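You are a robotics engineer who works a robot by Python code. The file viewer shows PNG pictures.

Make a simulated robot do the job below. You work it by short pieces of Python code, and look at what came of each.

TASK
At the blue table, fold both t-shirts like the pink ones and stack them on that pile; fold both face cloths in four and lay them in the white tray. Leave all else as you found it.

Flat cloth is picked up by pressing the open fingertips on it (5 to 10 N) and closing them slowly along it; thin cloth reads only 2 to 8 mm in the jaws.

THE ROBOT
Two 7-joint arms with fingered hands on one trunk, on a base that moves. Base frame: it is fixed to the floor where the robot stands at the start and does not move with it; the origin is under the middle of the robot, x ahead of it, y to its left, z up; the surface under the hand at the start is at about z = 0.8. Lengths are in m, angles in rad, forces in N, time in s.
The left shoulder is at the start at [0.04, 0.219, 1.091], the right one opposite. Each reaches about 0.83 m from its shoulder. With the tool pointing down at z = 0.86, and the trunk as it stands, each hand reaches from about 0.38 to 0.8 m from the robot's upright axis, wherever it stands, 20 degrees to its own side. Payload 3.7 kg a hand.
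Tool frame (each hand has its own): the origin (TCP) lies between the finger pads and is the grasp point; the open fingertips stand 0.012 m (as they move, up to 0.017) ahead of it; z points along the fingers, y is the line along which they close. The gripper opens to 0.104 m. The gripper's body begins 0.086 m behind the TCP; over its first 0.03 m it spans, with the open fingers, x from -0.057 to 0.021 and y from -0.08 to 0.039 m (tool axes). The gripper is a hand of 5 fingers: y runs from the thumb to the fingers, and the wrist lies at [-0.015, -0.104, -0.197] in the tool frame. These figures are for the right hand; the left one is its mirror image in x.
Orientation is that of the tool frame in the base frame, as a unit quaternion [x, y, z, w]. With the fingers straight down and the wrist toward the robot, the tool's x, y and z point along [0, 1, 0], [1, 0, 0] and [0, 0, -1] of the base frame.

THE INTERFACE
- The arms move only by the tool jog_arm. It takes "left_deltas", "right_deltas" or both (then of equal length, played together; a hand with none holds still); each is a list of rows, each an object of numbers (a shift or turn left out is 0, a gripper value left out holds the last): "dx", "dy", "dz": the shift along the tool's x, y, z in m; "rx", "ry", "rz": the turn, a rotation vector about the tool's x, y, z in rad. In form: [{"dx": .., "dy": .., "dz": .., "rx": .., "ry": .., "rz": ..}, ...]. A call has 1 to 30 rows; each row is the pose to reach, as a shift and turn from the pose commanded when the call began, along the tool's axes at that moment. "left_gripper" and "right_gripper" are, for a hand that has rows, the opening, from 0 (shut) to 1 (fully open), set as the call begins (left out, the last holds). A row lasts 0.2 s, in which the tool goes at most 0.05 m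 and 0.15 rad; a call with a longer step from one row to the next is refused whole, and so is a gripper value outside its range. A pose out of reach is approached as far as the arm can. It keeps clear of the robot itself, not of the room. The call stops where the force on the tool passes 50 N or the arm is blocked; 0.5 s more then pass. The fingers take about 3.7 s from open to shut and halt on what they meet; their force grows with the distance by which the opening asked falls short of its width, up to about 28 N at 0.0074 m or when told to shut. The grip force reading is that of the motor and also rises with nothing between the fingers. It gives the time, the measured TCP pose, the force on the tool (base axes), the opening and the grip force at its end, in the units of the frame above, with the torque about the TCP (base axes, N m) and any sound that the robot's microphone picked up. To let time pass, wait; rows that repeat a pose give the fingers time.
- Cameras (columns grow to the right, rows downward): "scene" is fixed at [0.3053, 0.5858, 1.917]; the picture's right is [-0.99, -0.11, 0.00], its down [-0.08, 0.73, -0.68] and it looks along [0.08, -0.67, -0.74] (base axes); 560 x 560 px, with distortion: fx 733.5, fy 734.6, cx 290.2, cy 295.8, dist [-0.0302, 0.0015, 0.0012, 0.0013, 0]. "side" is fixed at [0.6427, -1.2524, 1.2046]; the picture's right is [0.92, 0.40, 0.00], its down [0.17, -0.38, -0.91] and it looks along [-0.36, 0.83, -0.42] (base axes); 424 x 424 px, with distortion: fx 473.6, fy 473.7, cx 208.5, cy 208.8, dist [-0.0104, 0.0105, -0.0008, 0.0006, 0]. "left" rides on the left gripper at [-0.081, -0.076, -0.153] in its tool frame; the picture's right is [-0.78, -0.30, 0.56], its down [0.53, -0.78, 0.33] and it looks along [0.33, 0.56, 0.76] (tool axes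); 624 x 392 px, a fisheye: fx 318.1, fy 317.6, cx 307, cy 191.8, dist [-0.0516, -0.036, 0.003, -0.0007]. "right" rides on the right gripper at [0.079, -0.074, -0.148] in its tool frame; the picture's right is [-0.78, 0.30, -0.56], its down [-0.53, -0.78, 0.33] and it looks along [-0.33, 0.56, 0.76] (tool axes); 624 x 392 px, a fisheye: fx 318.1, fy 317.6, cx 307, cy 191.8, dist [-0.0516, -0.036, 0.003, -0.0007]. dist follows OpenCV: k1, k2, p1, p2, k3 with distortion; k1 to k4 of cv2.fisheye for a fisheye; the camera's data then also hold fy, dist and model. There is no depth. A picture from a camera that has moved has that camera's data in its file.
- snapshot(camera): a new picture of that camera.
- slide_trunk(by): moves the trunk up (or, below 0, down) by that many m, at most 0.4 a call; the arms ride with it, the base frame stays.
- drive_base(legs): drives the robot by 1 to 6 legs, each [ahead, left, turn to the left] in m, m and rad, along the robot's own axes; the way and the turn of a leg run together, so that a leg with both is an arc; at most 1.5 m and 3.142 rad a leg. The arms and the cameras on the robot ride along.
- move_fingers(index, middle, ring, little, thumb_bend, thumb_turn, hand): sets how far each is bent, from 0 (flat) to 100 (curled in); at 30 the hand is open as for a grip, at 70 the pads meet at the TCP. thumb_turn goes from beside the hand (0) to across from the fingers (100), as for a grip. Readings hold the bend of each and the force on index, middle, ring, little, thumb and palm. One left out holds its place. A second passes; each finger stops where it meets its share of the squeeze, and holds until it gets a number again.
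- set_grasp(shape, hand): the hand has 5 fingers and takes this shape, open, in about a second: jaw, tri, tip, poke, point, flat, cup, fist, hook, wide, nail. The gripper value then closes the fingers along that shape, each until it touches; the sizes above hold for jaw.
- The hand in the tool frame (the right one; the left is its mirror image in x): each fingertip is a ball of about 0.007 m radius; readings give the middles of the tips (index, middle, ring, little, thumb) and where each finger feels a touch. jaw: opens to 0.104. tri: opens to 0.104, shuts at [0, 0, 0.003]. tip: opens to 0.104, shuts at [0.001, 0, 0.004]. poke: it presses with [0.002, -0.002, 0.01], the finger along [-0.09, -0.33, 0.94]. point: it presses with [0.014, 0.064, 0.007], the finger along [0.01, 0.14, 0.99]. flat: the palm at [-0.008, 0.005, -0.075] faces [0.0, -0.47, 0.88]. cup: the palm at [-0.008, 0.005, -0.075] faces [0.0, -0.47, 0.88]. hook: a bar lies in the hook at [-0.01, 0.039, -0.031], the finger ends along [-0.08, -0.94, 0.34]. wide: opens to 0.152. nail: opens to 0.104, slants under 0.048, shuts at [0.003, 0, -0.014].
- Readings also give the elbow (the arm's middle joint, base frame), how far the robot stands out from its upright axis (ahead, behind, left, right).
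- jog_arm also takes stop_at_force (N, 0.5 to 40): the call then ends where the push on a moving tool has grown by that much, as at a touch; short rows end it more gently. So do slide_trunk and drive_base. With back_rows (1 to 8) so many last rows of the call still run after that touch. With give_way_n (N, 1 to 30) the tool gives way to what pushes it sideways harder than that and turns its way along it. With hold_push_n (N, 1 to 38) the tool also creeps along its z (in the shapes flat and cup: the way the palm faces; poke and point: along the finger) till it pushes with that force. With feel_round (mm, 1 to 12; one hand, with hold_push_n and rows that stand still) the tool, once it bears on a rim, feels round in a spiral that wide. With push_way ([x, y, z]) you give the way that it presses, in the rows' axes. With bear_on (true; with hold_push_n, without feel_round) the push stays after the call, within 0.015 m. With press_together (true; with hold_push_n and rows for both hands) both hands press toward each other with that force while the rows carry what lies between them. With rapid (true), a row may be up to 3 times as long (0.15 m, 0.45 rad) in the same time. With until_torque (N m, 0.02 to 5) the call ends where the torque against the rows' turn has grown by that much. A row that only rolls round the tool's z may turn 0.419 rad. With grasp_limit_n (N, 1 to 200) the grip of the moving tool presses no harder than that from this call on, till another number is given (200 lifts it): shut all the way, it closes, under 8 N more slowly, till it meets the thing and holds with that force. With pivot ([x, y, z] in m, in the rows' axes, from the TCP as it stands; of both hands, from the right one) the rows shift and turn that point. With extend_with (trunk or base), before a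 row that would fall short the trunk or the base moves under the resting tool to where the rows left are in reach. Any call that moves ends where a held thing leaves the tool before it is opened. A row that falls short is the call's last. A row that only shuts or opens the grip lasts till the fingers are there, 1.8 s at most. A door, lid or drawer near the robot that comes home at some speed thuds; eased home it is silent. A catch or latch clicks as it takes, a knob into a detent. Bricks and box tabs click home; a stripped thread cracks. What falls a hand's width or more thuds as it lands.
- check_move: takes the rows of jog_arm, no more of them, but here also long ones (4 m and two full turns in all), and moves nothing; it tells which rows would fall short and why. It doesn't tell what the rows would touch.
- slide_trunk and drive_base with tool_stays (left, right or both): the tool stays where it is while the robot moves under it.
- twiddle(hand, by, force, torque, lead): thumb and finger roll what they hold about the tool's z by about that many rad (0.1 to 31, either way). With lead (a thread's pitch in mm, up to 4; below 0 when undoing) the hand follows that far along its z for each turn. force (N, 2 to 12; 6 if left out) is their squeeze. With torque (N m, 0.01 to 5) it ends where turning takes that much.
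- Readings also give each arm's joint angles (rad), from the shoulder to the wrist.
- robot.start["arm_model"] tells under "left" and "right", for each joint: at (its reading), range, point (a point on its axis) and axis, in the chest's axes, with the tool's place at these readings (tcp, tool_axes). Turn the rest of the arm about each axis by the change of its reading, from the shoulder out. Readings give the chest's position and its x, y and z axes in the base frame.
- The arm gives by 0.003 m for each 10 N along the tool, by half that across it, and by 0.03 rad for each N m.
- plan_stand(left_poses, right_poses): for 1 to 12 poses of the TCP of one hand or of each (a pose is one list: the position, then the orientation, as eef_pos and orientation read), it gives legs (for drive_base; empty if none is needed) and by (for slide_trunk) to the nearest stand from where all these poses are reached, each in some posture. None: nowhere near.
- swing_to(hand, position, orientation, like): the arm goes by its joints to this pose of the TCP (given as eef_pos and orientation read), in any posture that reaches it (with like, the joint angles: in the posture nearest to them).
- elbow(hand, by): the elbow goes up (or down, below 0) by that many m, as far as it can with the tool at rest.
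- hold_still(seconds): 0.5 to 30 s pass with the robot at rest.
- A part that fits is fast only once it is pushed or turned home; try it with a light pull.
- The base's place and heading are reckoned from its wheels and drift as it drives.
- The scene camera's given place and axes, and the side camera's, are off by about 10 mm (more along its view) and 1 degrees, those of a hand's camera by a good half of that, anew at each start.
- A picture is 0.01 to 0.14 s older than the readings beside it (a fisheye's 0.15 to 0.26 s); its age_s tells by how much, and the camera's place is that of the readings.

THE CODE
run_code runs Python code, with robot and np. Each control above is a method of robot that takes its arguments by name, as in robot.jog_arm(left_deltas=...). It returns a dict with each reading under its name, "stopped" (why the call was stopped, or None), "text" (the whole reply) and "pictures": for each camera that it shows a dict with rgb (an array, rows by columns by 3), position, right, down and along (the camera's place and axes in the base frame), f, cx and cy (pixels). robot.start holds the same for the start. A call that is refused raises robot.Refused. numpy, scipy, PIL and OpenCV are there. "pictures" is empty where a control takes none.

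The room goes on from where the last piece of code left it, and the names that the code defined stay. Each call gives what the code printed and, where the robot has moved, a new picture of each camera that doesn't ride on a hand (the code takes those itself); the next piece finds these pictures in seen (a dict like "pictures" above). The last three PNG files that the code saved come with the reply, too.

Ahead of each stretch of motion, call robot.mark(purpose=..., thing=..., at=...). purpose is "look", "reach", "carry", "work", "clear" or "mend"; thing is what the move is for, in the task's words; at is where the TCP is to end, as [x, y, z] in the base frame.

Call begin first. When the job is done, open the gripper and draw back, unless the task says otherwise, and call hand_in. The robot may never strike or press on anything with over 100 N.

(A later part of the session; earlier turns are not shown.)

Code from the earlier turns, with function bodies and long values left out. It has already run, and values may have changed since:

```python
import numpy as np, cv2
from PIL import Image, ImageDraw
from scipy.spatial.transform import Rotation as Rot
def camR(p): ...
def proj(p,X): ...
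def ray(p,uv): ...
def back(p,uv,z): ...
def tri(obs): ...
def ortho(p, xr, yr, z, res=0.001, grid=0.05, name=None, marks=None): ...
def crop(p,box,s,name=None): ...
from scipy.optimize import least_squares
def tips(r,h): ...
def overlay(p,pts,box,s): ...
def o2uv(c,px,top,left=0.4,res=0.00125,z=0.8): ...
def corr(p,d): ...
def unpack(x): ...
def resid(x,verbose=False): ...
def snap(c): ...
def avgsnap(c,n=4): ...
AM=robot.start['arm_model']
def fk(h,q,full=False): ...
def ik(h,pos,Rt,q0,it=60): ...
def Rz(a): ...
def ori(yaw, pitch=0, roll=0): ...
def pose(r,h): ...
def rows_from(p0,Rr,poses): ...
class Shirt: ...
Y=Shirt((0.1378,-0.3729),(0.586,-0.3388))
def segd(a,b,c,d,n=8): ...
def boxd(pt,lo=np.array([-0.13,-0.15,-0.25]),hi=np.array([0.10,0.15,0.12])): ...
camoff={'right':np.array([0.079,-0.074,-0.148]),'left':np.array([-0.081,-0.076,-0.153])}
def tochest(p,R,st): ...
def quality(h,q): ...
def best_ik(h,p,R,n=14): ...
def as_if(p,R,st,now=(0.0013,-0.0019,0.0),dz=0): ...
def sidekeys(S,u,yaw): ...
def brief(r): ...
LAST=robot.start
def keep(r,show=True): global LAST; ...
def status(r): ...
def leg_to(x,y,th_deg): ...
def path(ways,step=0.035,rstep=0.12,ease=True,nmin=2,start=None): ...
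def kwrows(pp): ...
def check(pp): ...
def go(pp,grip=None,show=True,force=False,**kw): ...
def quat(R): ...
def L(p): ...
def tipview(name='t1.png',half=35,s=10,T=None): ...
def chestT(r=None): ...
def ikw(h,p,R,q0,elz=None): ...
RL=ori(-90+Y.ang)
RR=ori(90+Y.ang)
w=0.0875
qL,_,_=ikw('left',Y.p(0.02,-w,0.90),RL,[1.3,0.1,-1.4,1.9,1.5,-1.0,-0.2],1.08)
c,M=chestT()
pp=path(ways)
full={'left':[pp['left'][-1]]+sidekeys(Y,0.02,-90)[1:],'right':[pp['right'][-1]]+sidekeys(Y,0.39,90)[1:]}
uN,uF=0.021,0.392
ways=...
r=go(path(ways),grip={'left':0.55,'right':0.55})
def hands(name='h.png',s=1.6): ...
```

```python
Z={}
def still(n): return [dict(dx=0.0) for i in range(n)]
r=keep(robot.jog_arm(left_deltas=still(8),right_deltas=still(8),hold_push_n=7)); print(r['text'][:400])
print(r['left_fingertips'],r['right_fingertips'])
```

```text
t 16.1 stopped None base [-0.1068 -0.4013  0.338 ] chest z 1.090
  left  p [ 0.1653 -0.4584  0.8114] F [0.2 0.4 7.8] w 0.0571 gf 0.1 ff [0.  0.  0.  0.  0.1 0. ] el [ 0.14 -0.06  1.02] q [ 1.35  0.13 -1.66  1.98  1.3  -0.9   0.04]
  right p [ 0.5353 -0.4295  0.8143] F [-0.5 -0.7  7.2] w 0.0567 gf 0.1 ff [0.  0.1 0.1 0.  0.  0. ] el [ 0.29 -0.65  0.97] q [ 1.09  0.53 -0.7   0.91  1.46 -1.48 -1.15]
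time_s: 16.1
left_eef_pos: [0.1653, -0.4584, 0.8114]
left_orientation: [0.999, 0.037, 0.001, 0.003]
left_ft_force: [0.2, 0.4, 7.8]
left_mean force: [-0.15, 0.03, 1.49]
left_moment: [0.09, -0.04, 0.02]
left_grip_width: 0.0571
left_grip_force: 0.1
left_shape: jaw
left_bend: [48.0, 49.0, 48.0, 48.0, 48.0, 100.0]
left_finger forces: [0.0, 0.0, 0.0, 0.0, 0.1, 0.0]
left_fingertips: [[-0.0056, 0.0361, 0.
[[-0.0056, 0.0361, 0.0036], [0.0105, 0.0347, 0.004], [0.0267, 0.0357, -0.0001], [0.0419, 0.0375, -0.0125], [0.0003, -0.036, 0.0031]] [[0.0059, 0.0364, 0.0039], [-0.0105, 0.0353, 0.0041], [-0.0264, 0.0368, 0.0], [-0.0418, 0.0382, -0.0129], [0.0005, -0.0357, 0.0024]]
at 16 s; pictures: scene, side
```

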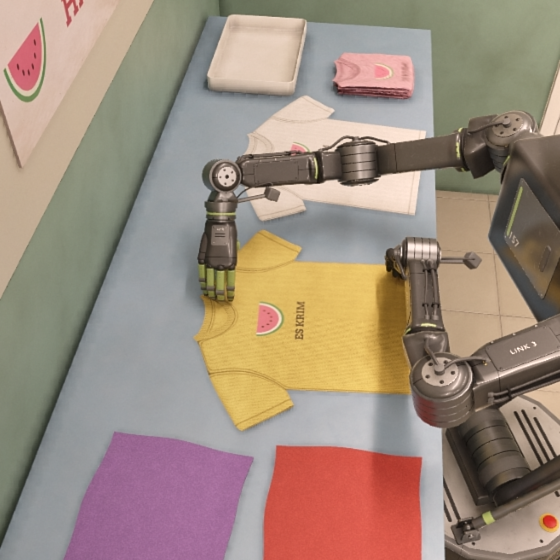

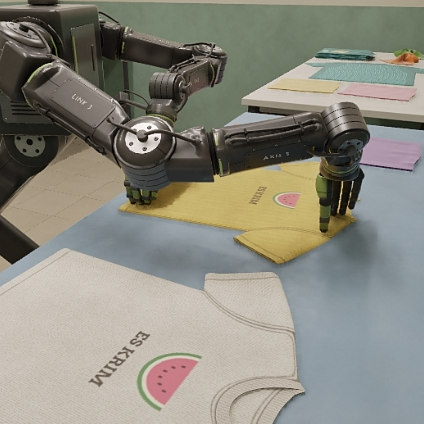

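```python
Z={'left':0.8114,'right':0.8143}
r=keep(robot.jog_arm(left_deltas=still(11),right_deltas=still(11),hold_push_n=7,left_gripper=0.0,right_gripper=0.0))
print(r['left_fingertips'],r['right_fingertips'])
ps=hands()
crop(avgsnap('side',2),(100,150,390,290),4.5,'c.png');
```

```text
t 21.2 stopped None base [-0.1068 -0.4013  0.338 ] chest z 1.090
  left  p [ 0.1659 -0.4585  0.8121] F [1.6 1.7 8.5] w 0.0000 gf 27.4 ff [0.1 0.  0.  0.  0.  0.1] el [ 0.14 -0.06  1.02] q [ 1.36  0.12 -1.66  1.98  1.3  -0.9   0.04]
  right p [ 0.5355 -0.4296  0.8153] F [-1.5 -0.8  7.4] w 0.0000 gf 28.1 ff [0.1 0.  0.1 0.1 0.1 0.1] el [ 0.29 -0.65  0.97] q [ 1.09  0.53 -0.7   0.91  1.46 -1.48 -1.15]
[[-0.0071, 0.0059, 0.0052], [0.013, 0.0018, 0.0046], [0.0281, 0.0004, 0.0006], [0.0429, 0.0017, -0.0123], [0.0002, -0.0076, 0.0046]] [[0.008, 0.0052, 0.0044], [-0.0133, 0.0029, 0.0051], [-0.027, -0.0015, -0.0005], [-0.0418, 0.0017, -0.0119], [0.0011, -0.0101, 0.0041]]
at 21 s; pictures: scene, side, h.png, c.png
```

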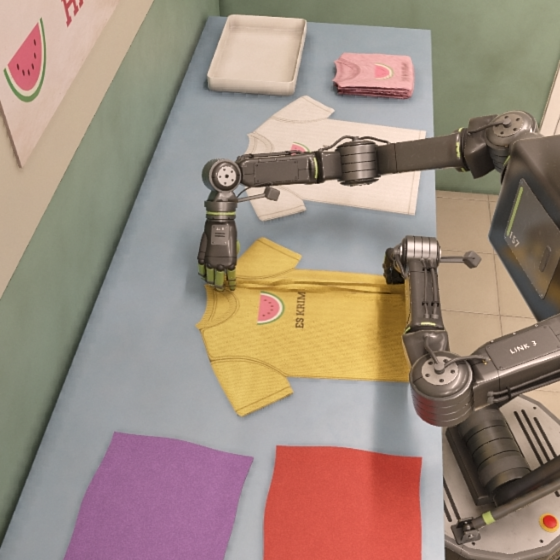

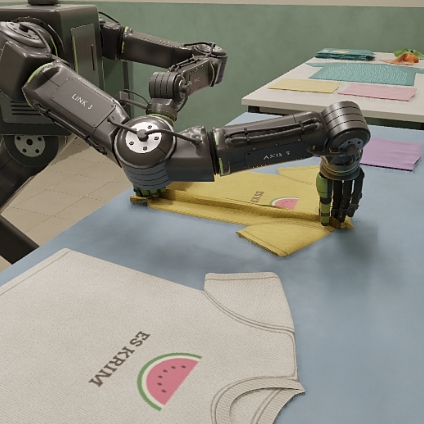

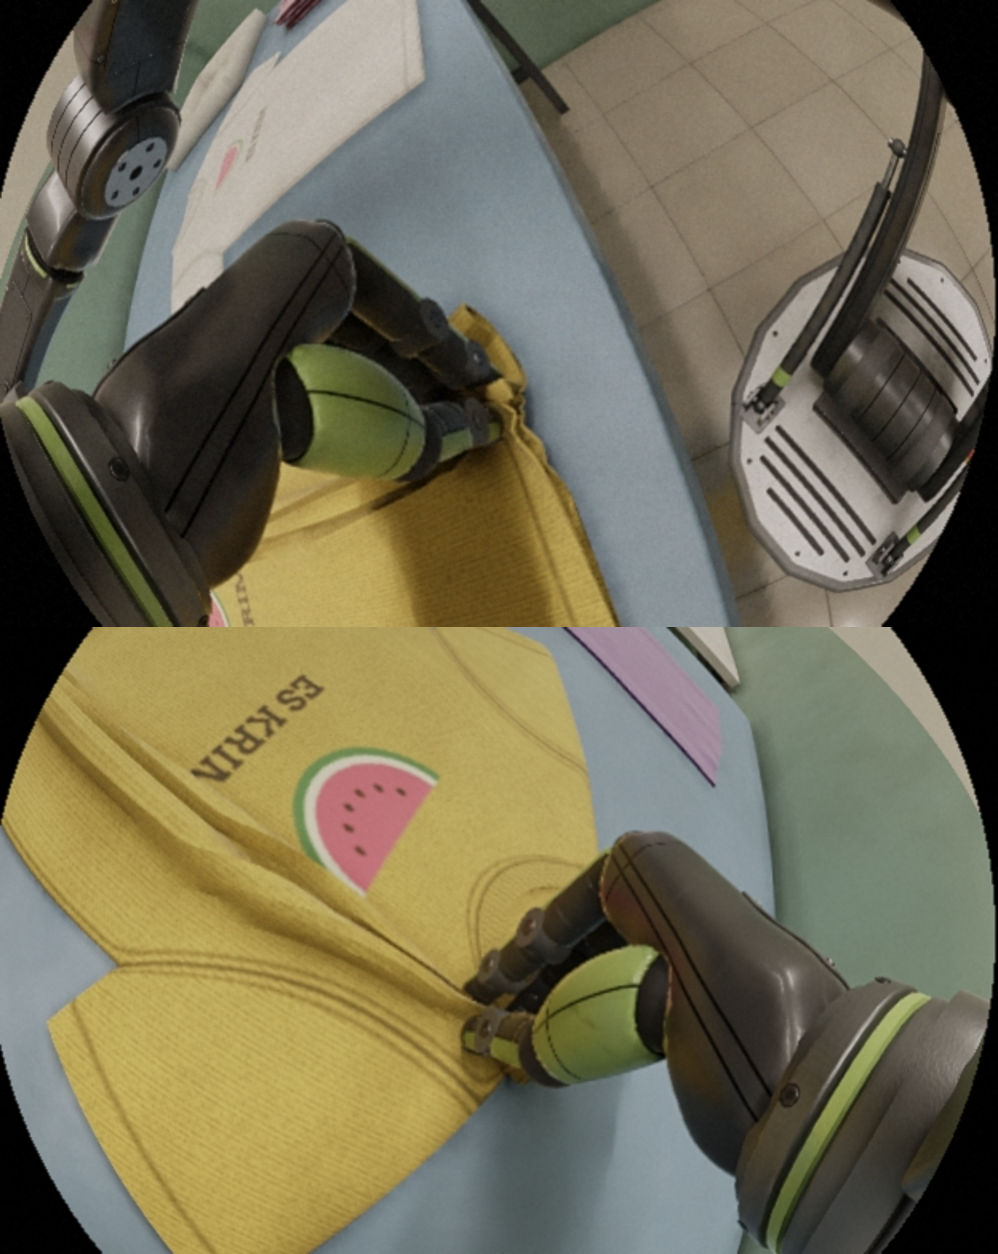

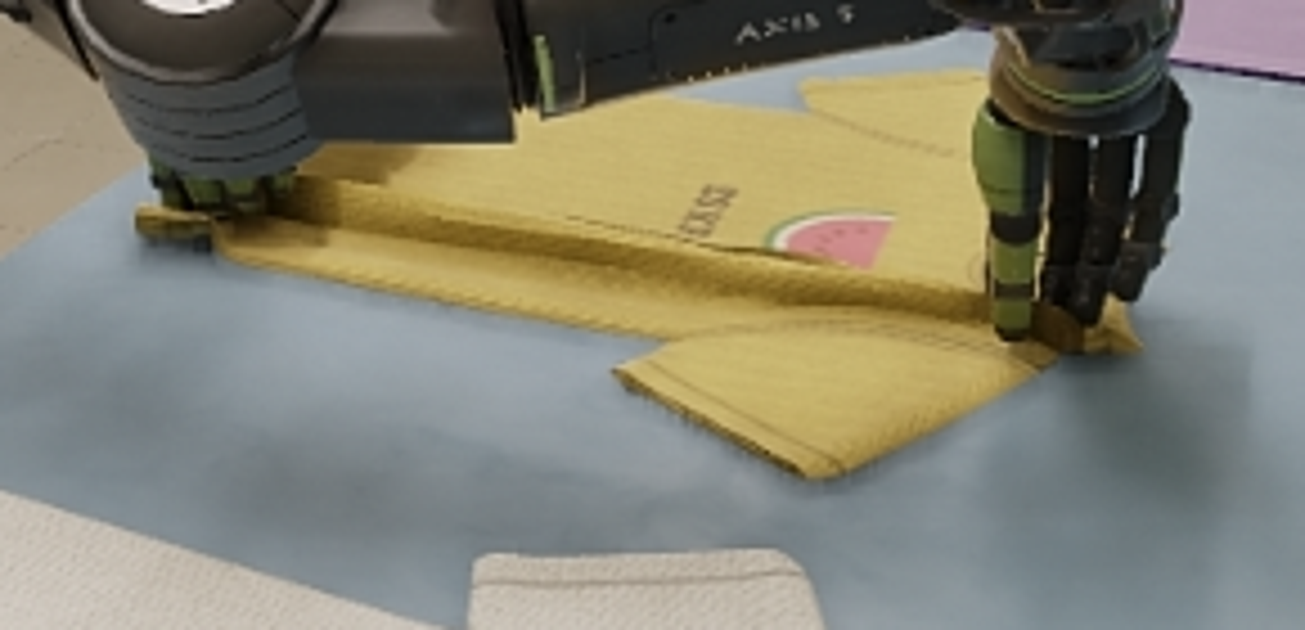

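```python
crop(ps[0],(230,150,400,340),6,'a.png')
G={h:pose(LAST,h)[0] for h in ['left','right']}
RH={'left':RL,'right':RR}
def both(S,dv,dz,du=0.0):
    return {'left':(G['left']+np.r_[S.v*dv-S.u*du/2,dz],RH['left']),'right':(G['right']+np.r_[S.v*dv+S.u*du/2,dz],RH['right'])}
def W(lst): return {h:[a[h] for a in lst] for h in lst[0]}
robot.mark(purpose='work',thing='yellow t-shirt, fold the right side under',at=L(G['right']))
r=go(path(W([both(Y,0.005,0.015),both(Y,0.06,0.07)]),step=0.016))
ps=hands()
crop(avgsnap('side',2),(100,110,390,290),4.5,'c.png');
```

```text
t 23.2 stopped None base [-0.1068 -0.4013  0.338 ] chest z 1.090
  left  p [ 0.1613 -0.3975  0.8786] F [ 0.   0.  -0.2] w 0.0000 gf 27.8 ff [0.1 0.  0.  0.  0.  0. ] el [ 0.12 -0.    1.06] q [ 1.47  0.32 -1.52  2.13  1.51 -0.99 -0.03]
  right p [ 0.5305 -0.3695  0.8815] F [-0.6 -0.2 -0.3] w 0.0000 gf 28.4 ff [0.  0.  0.  0.  0.  0.1] el [ 0.3  -0.61  1.01] q [ 1.23  0.43 -0.72  0.92  1.42 -1.54 -0.99]
at 24 s; pictures: scene, side, a.png, h.png, c.png
```

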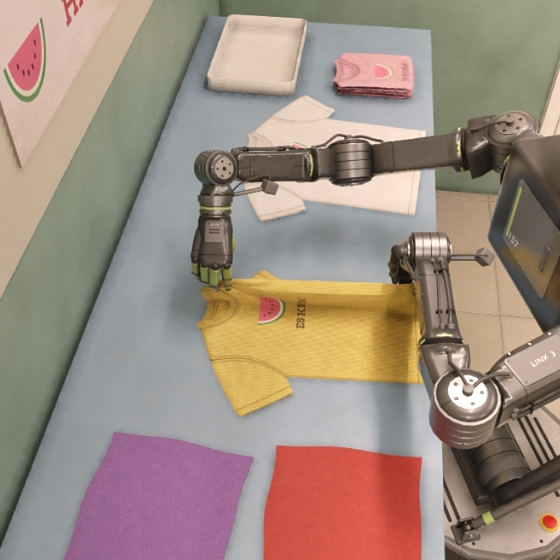

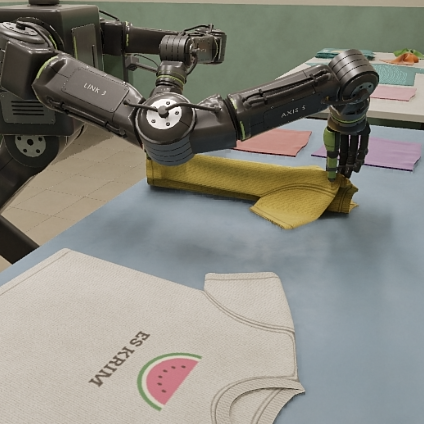

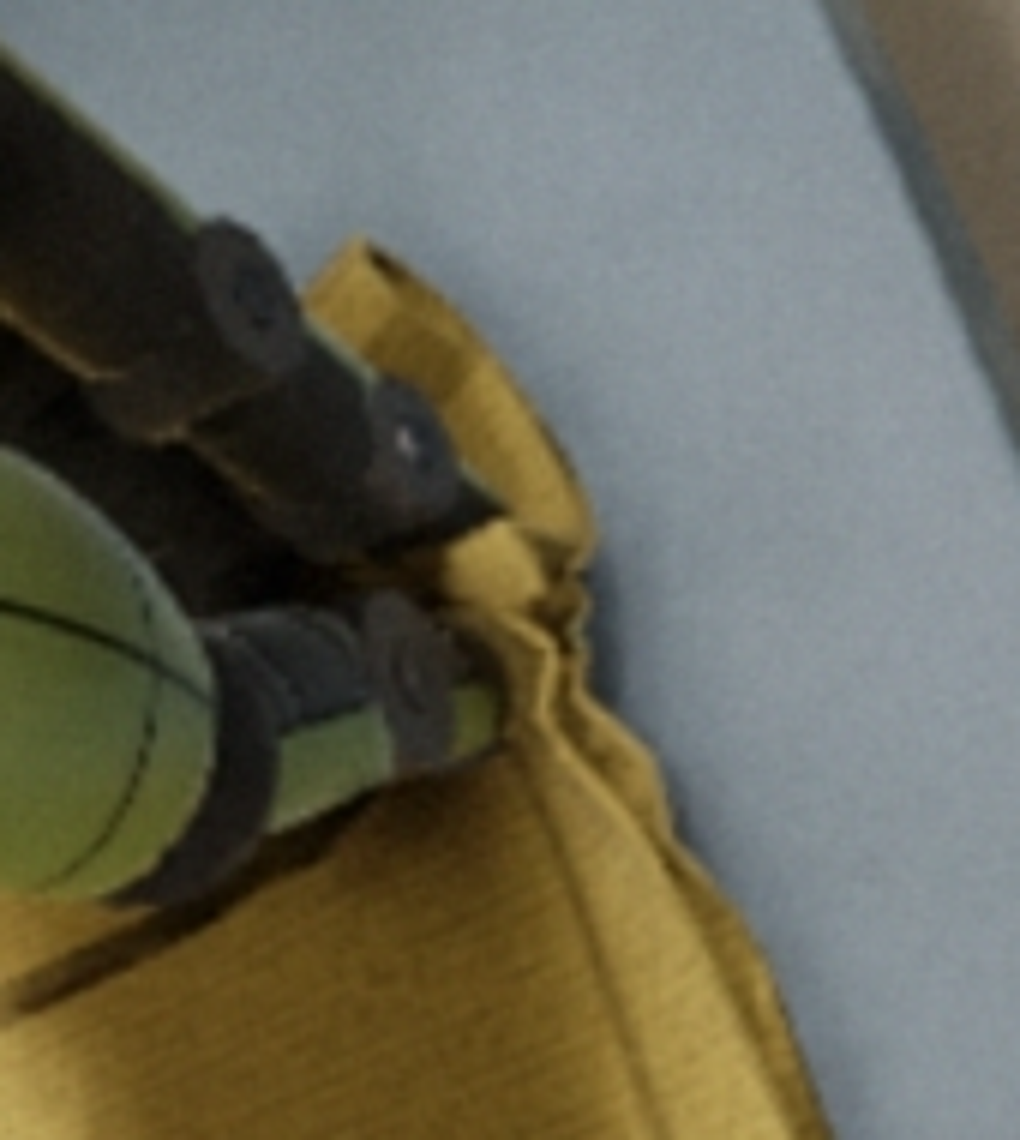

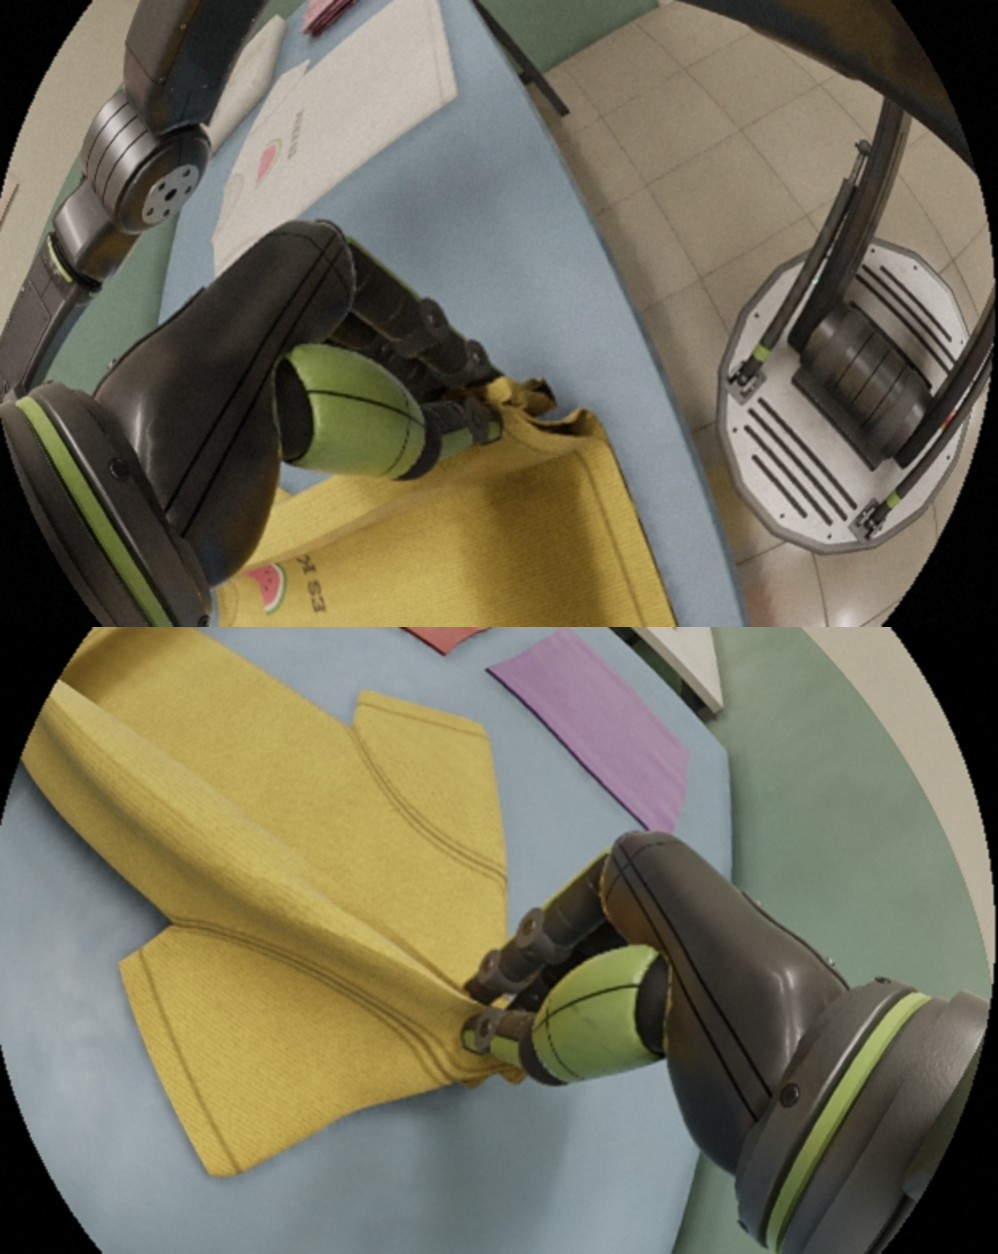

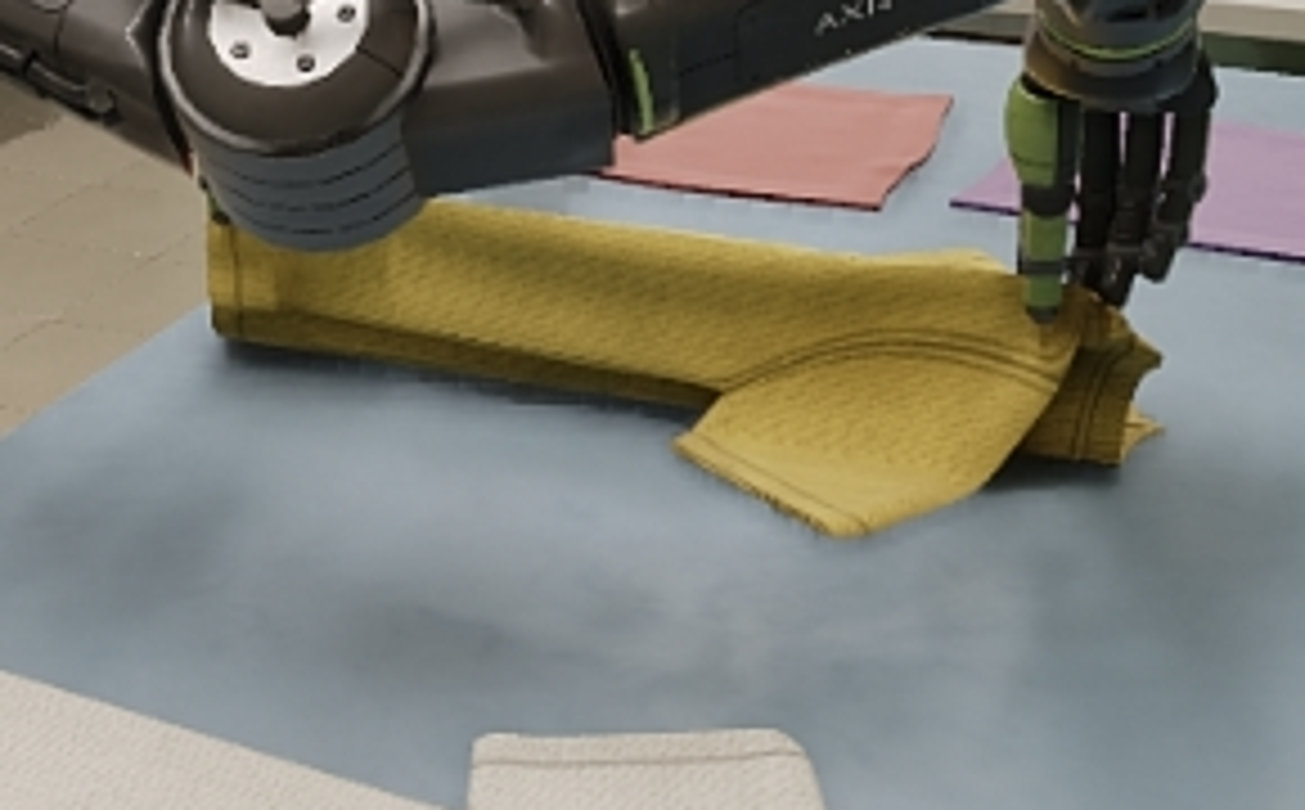

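```python
r=go(path(W([both(Y,0.14,0.155)]),step=0.018))
ps=hands()
crop(avgsnap('side',2),(100,80,390,290),4.5,'c.png');
```

```text
t 26.2 stopped None base [-0.1068 -0.4013  0.338 ] chest z 1.090
  left  p [ 0.1539 -0.3193  0.9674] F [ 0.2 -0.3 -0.1] w 0.0000 gf 27.5 ff [0.1 0.1 0.1 0.  0.  0. ] el [0.06 0.06 1.1 ] q [ 1.59  0.57 -1.31  2.19  1.87 -1.14 -0.2 ]
  right p [ 0.5248 -0.2904  0.9705] F [-1.  -0.2 -0.4] w 0.0000 gf 28.0 ff [0. 0. 0. 0. 0. 0.] el [ 0.31 -0.54  1.07] q [ 1.46  0.22 -0.74  0.71  1.37 -1.58 -0.91]
at 26 s; pictures: scene, side, h.png, c.png
```

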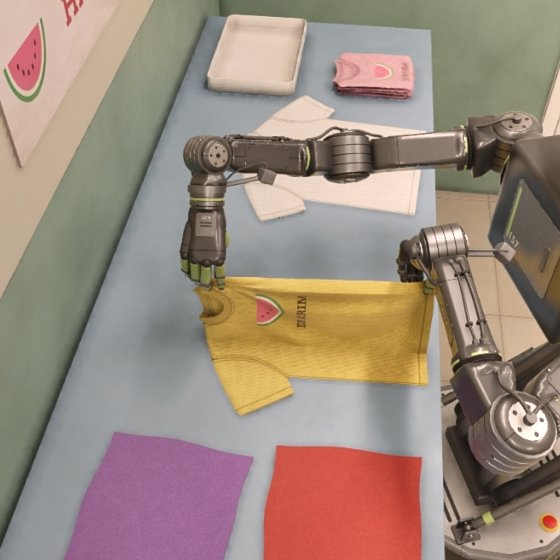

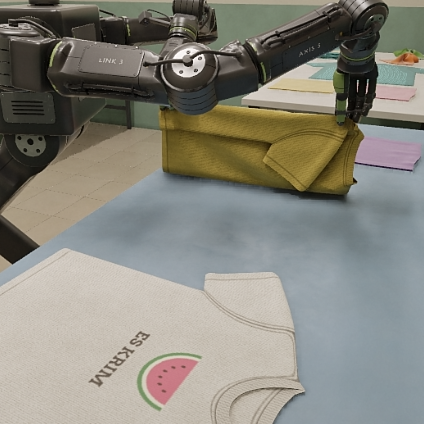

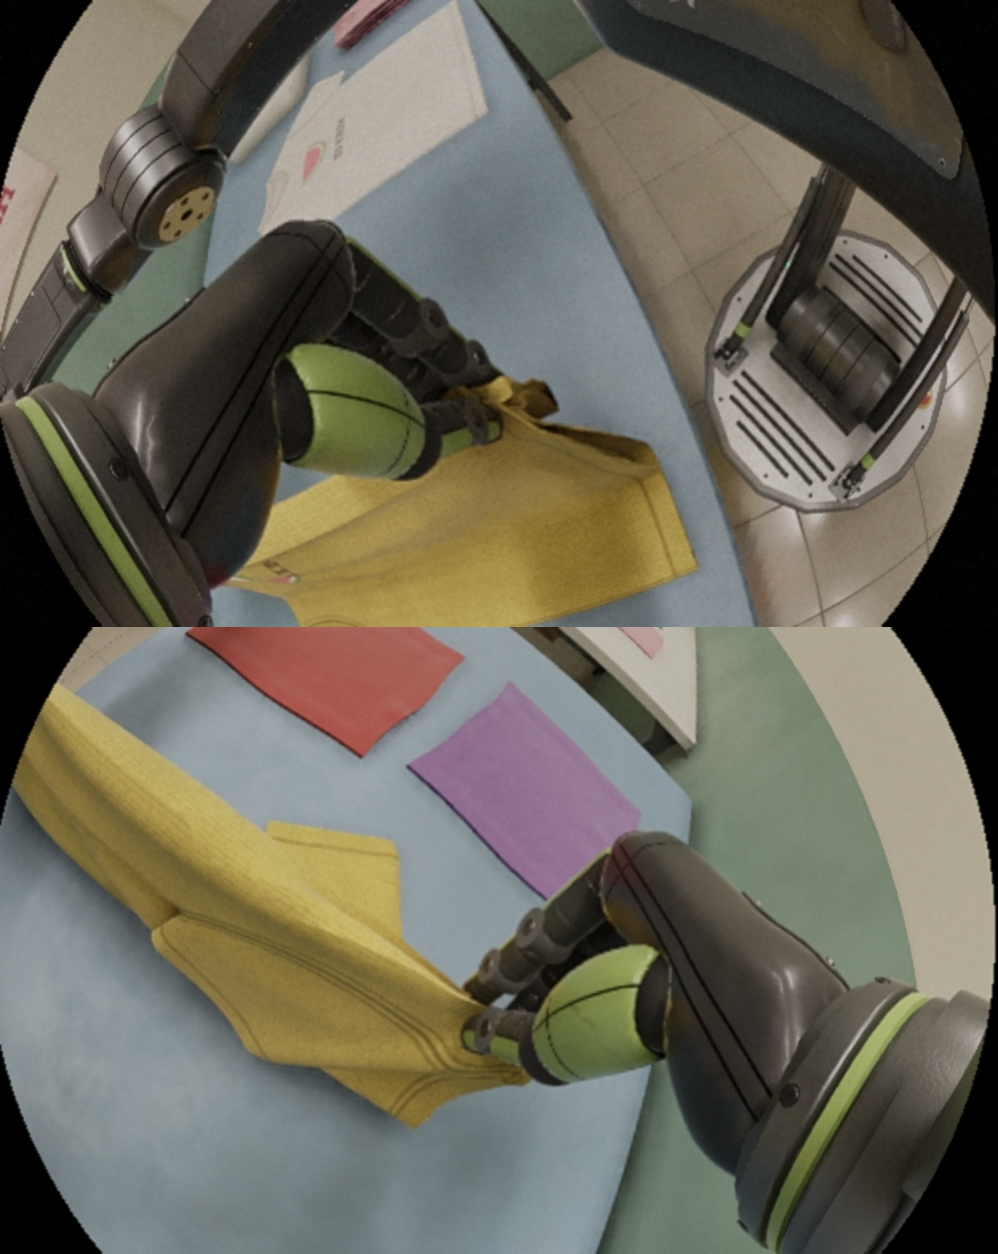

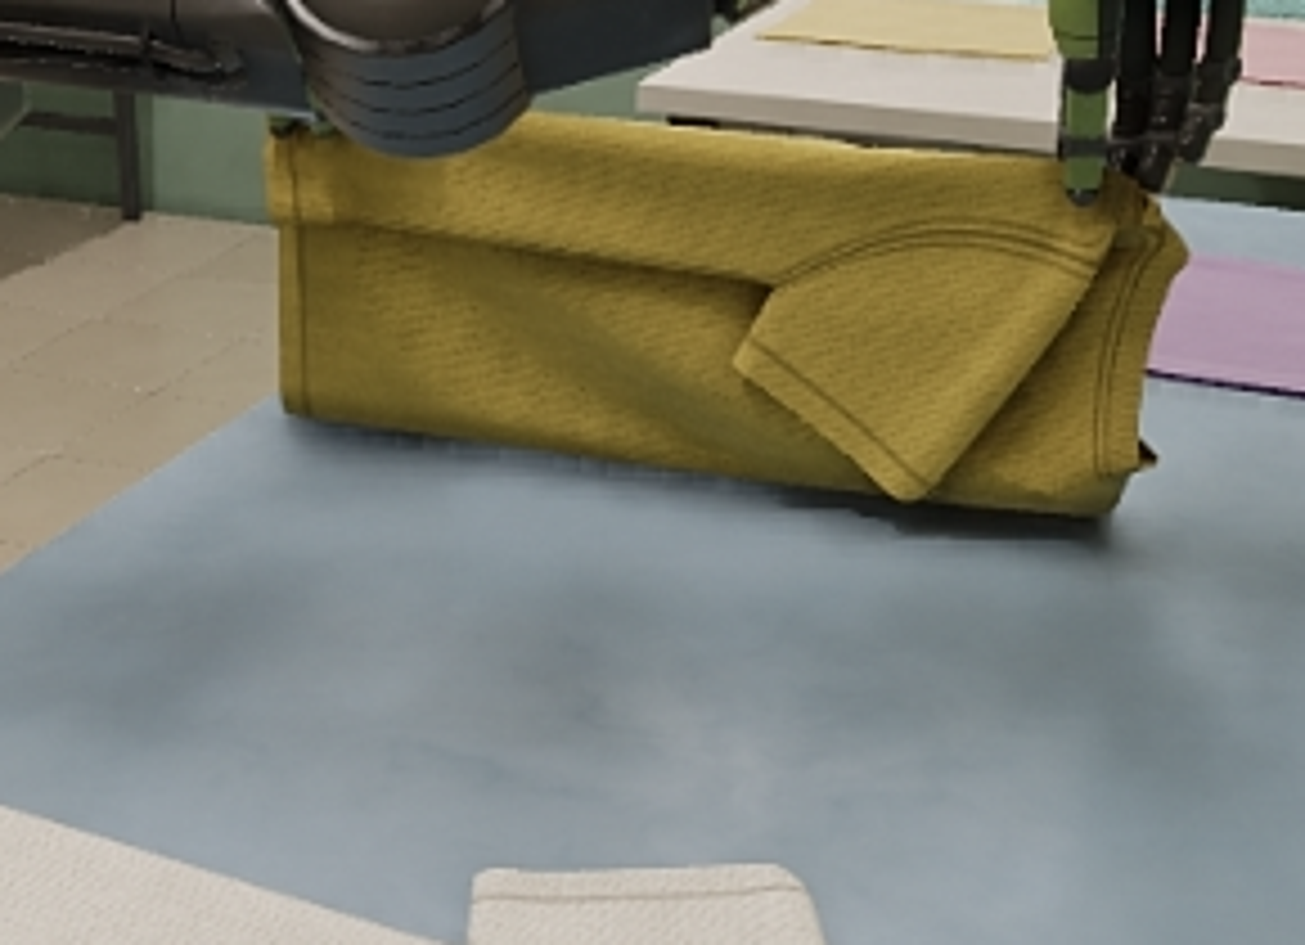

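```python
sd=avgsnap('side',2)
for n,a,b in [('tip',(302.2,190.6),(159,267)),('low',(262.8,160),(95.3,192)),('pit',(271,143.5),(111,179.5))]:
    X,e=tri([(sd,a),(ps[1],b)]); print(n,X,Y.uv(X),e)
X,e=tri([(sd,(160,128.8)),(ps[0],(347,254))]); print('hem',X,Y.uv(X),e)
print(Y.uv(pose(LAST,'left')[0]),Y.uv(pose(LAST,'right')[0]))
```

```text
tip [ 0.4662 -0.3305  0.8182] [0.3307 0.0174] [1.9575485040757912, 3.9656852118188577]
low [ 0.3783 -0.3233  0.8712] [0.2435 0.0313] [0.48438704388874115, 1.1122033340365292]
pit [ 0.392  -0.3159  0.9071] [0.2578 0.0376] [0.42146110284117644, 1.0979170609649138]
hem [ 0.1402 -0.3255  0.913 ] [0.006  0.0471] [1.9494114577889166, 5.9926537668155015]
[0.0201 0.0522] [0.3921 0.0529]
at 26 s; pictures: none, as the robot has not moved
```

```python
r=go(path(W([both(Y,0.13,0.134),both(Y,0.08,0.122),both(Y,0.045,0.085)]),step=0.014))
ps=hands()
crop(avgsnap('side',2),(100,100,390,290),4.5,'c.png');
```

```text
t 29.6 stopped None base [-0.1068 -0.4013  0.338 ] chest z 1.090
  left  p [ 0.1629 -0.4133  0.8976] F [ 0.2  0.1 -0.1] w 0.0000 gf 28.0 ff [0.  0.  0.1 0.  0.  0. ] el [ 0.13 -0.02  1.08] q [ 1.52  0.26 -1.5   2.11  1.55 -1.    0.01]
  right p [ 0.5314 -0.3848  0.9003] F [-0.6  0.  -0.2] w 0.0000 gf 28.2 ff [0.  0.1 0.  0.  0.1 0. ] el [ 0.31 -0.62  1.01] q [ 1.25  0.46 -0.72  0.94  1.44 -1.57 -0.98]
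at 30 s; pictures: scene, side, h.png, c.png
```

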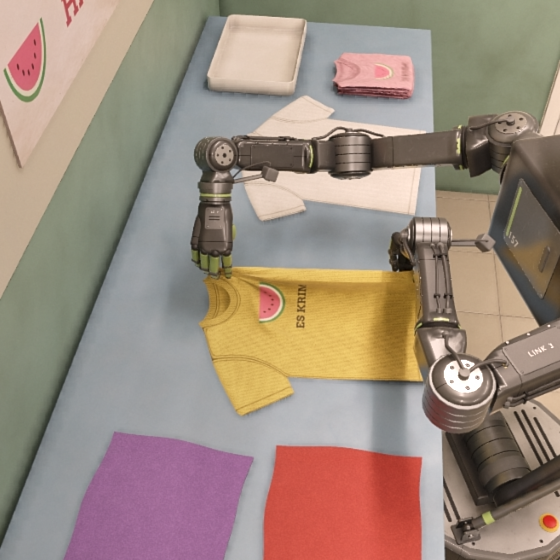

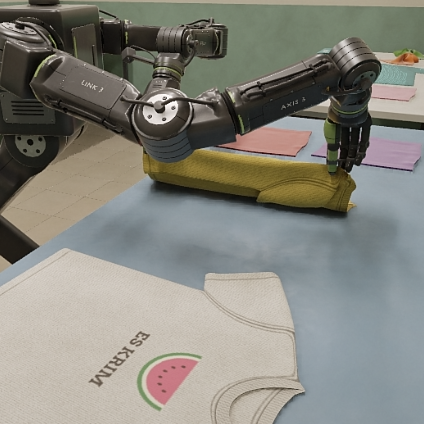

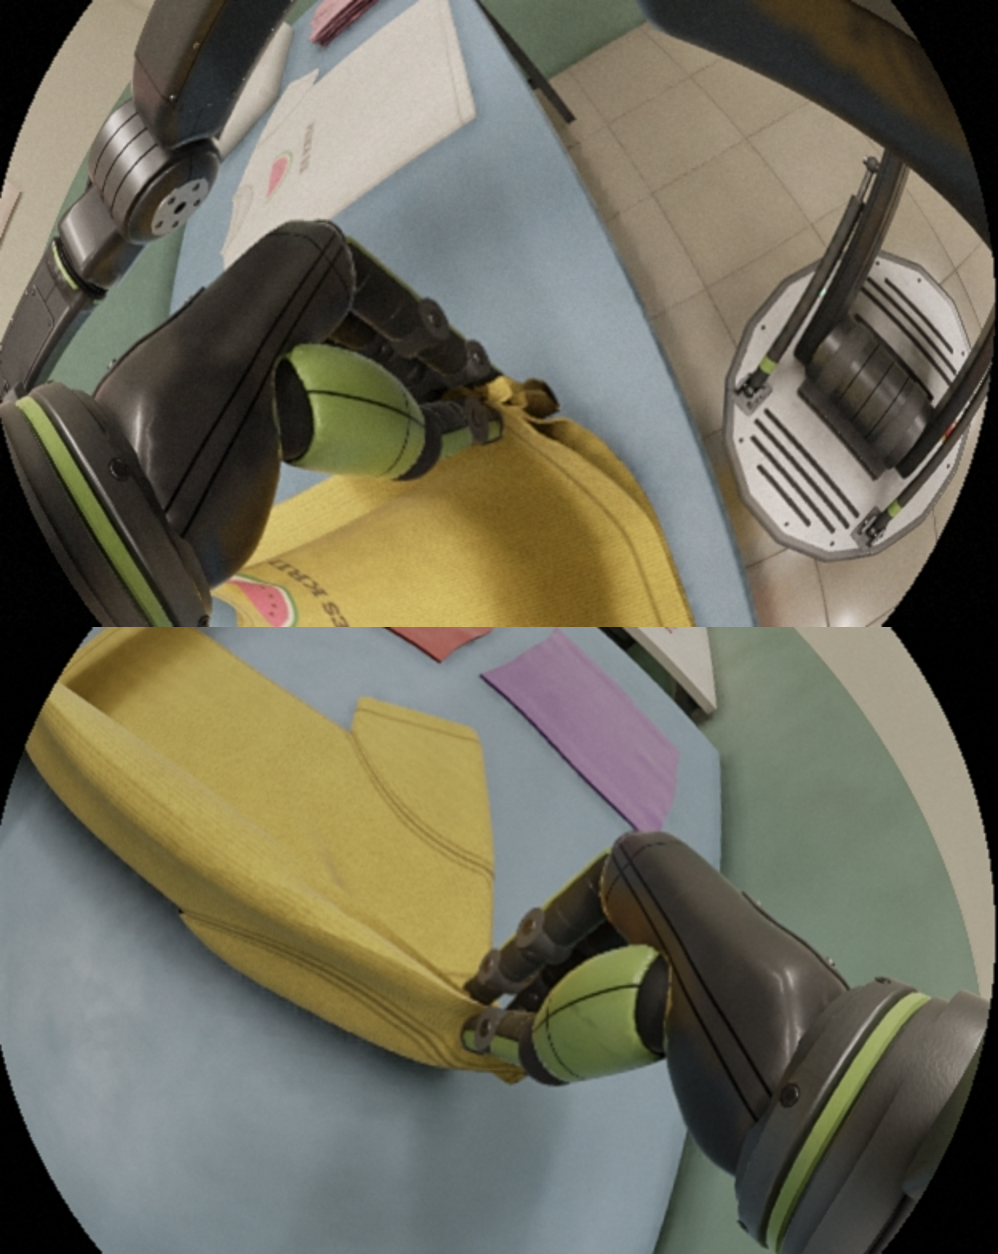

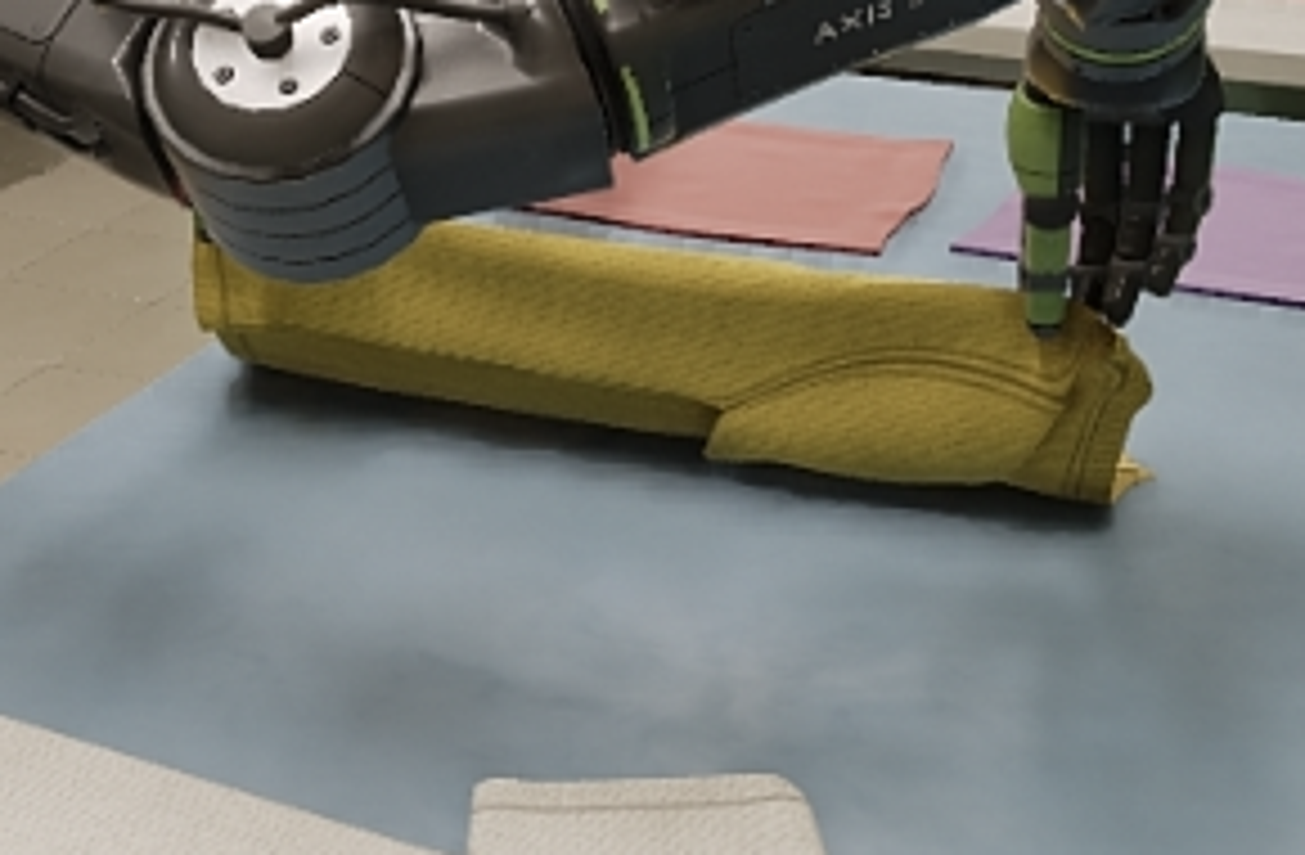

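```python
r=go(path(W([both(Y,0.025,0.056),both(Y,0.010,0.040),both(Y,-0.02,0.025),both(Y,-0.035,0.008)]),step=0.012))
ps=hands()
crop(avgsnap('side',2),(100,140,390,290),4.5,'c.png');
```

```text
t 32.6 stopped None base [-0.1068 -0.4013  0.338 ] chest z 1.090
  left  p [ 0.1688 -0.4934  0.8206] F [-0.1 -0.2  0.6] w 0.0000 gf 27.8 ff [0.  0.  0.  0.  0.  0.1] el [ 0.15 -0.1   1.03] q [ 1.38  0.01 -1.66  1.91  1.3  -0.9   0.1 ]
  right p [ 0.5385 -0.464   0.8232] F [-0.7  0.2  0.3] w 0.0000 gf 28.1 ff [0.1 0.  0.  0.  0.  0. ] el [ 0.29 -0.67  0.98] q [ 1.09  0.59 -0.67  0.92  1.48 -1.53 -1.18]
at 33 s; pictures: scene, side, h.png, c.png
```

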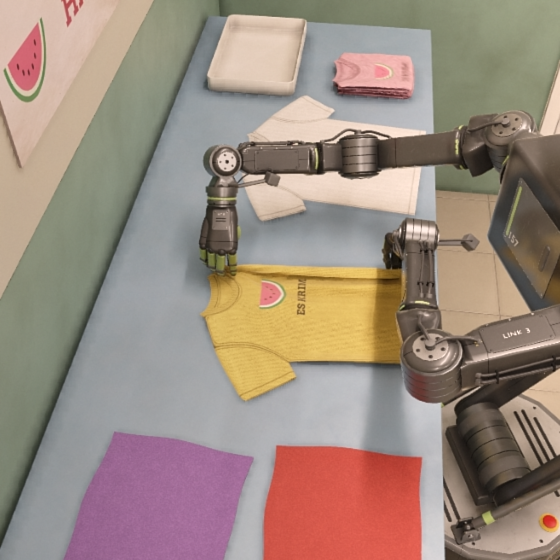

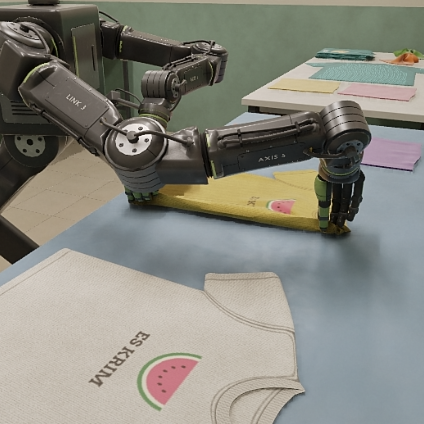

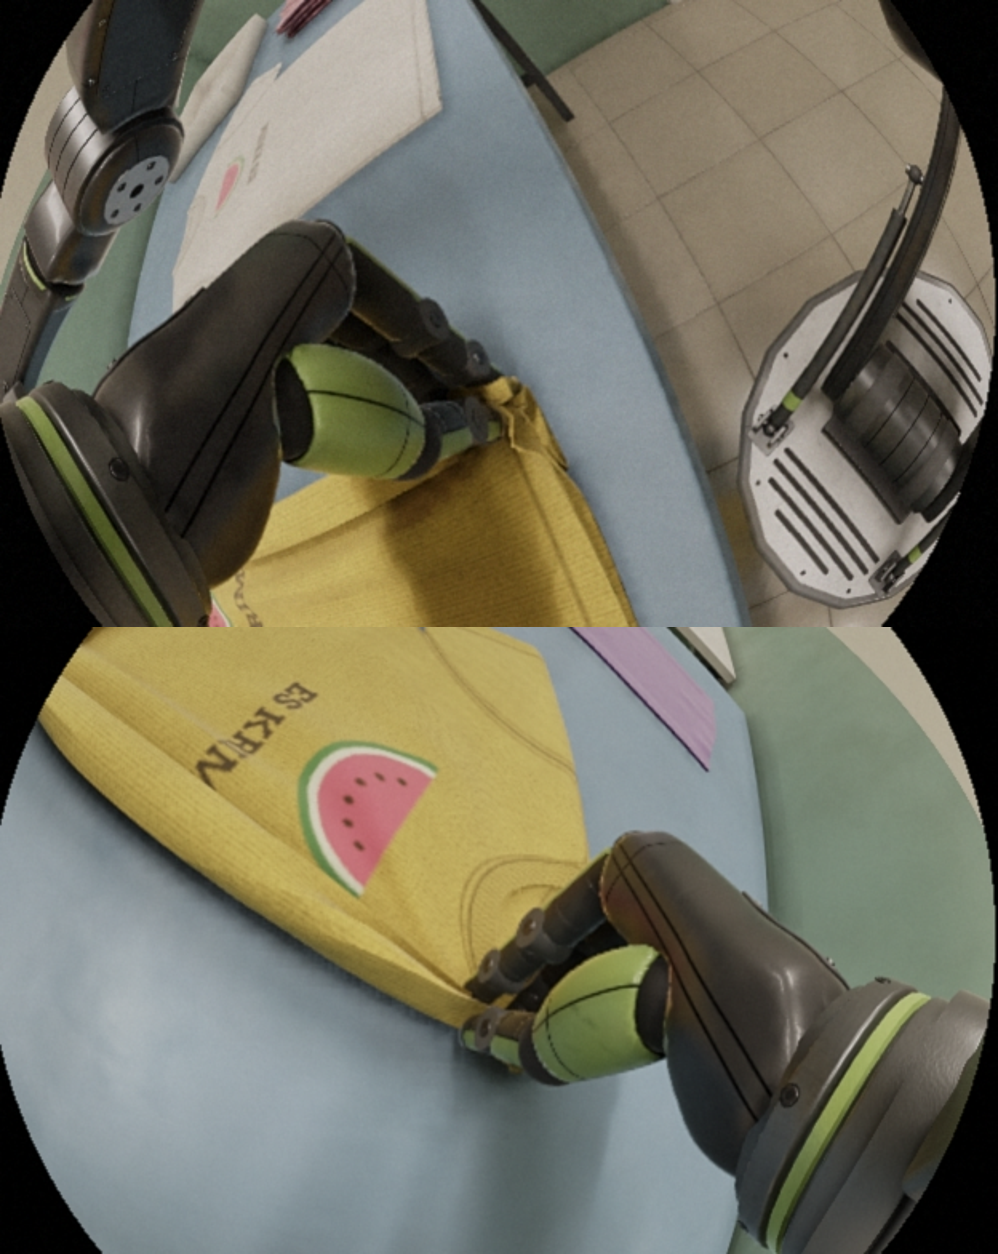

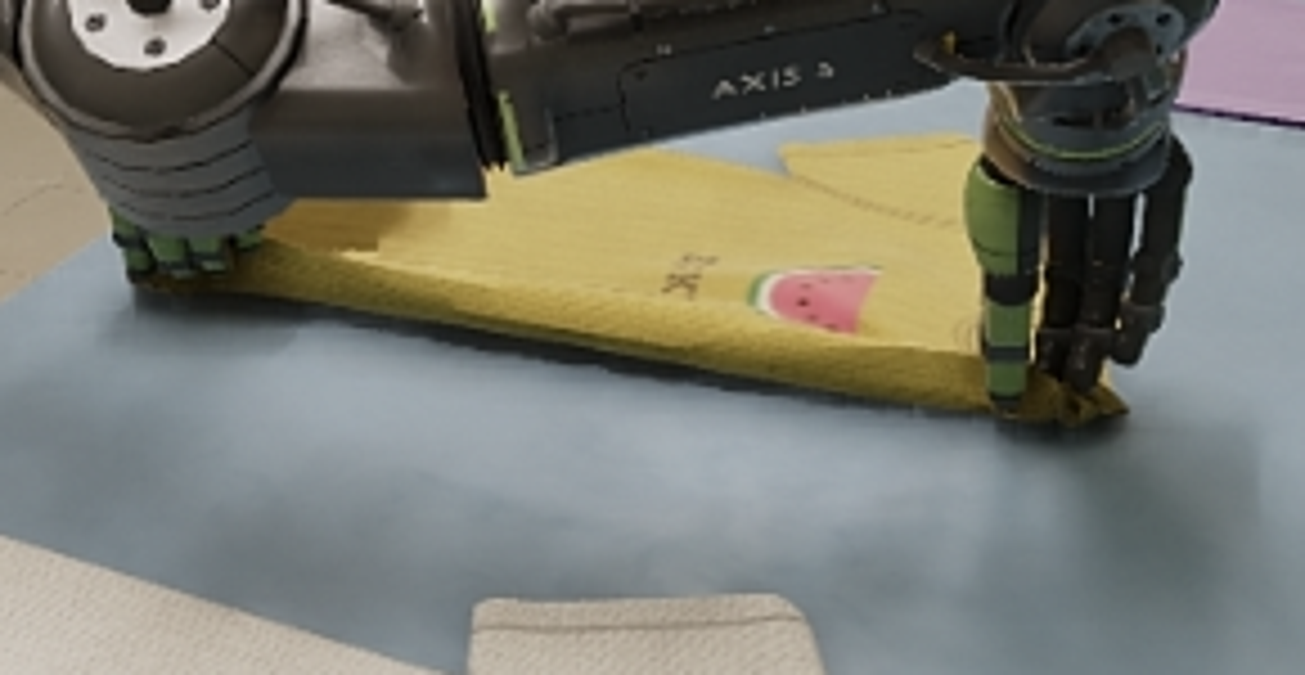

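```python
def rel(dv,dz,S):
    return {h:(pose(LAST,h)[0]+np.r_[S.v*dv,dz],RH[h]) for h in ['left','right']}
def seq(lst): return W(lst)
def cat(a,b): return {h:list(a[h])+list(b[h]) for h in a}
def lastof(a): return {h:a[h][-1] for h in a}
robot.mark(purpose='clear',thing='yellow t-shirt',at=L(G['right']+np.r_[Y.v*0.0,0.07]))
a=seq([rel(-0.0028*i,0.0006*i,Y) for i in range(1,9)])
b=path(W([rel(-0.026,0.03,Y),rel(0.0,0.065,Y),rel(0.05,0.075,Y)]),step=0.02,start=lastof(a))
r=go(cat(a,b),grip={'left':0.55,'right':0.55})
ps=hands()
crop(avgsnap('side',2),(100,140,390,290),4.5,'c.png')
ortho(avgsnap('scene',3),(0.08,0.68),(-0.65,-0.05),0.808,res=0.0006,name='a.png');
```

```text
t 36.3 stopped None base [-0.1068 -0.4013  0.338 ] chest z 1.092
  left  p [ 0.1637 -0.4436  0.8951] F [-0.8 -0.5 -0.1] w 0.0571 gf 0.0 ff [0. 0. 0. 0. 0. 0.] el [ 0.14 -0.05  1.06] q [ 1.46  0.17 -1.48  2.06  1.46 -1.03  0.06]
  right p [ 0.5352 -0.4146  0.8984] F [-0.3 -0.3 -0.5] w 0.0565 gf 0.1 ff [0.1 0.  0.  0.  0.  0. ] el [ 0.3  -0.64  1.01] q [ 1.22  0.51 -0.68  0.95  1.44 -1.6  -1.02]
at 36 s; pictures: scene, side, h.png, c.png, a.png
```

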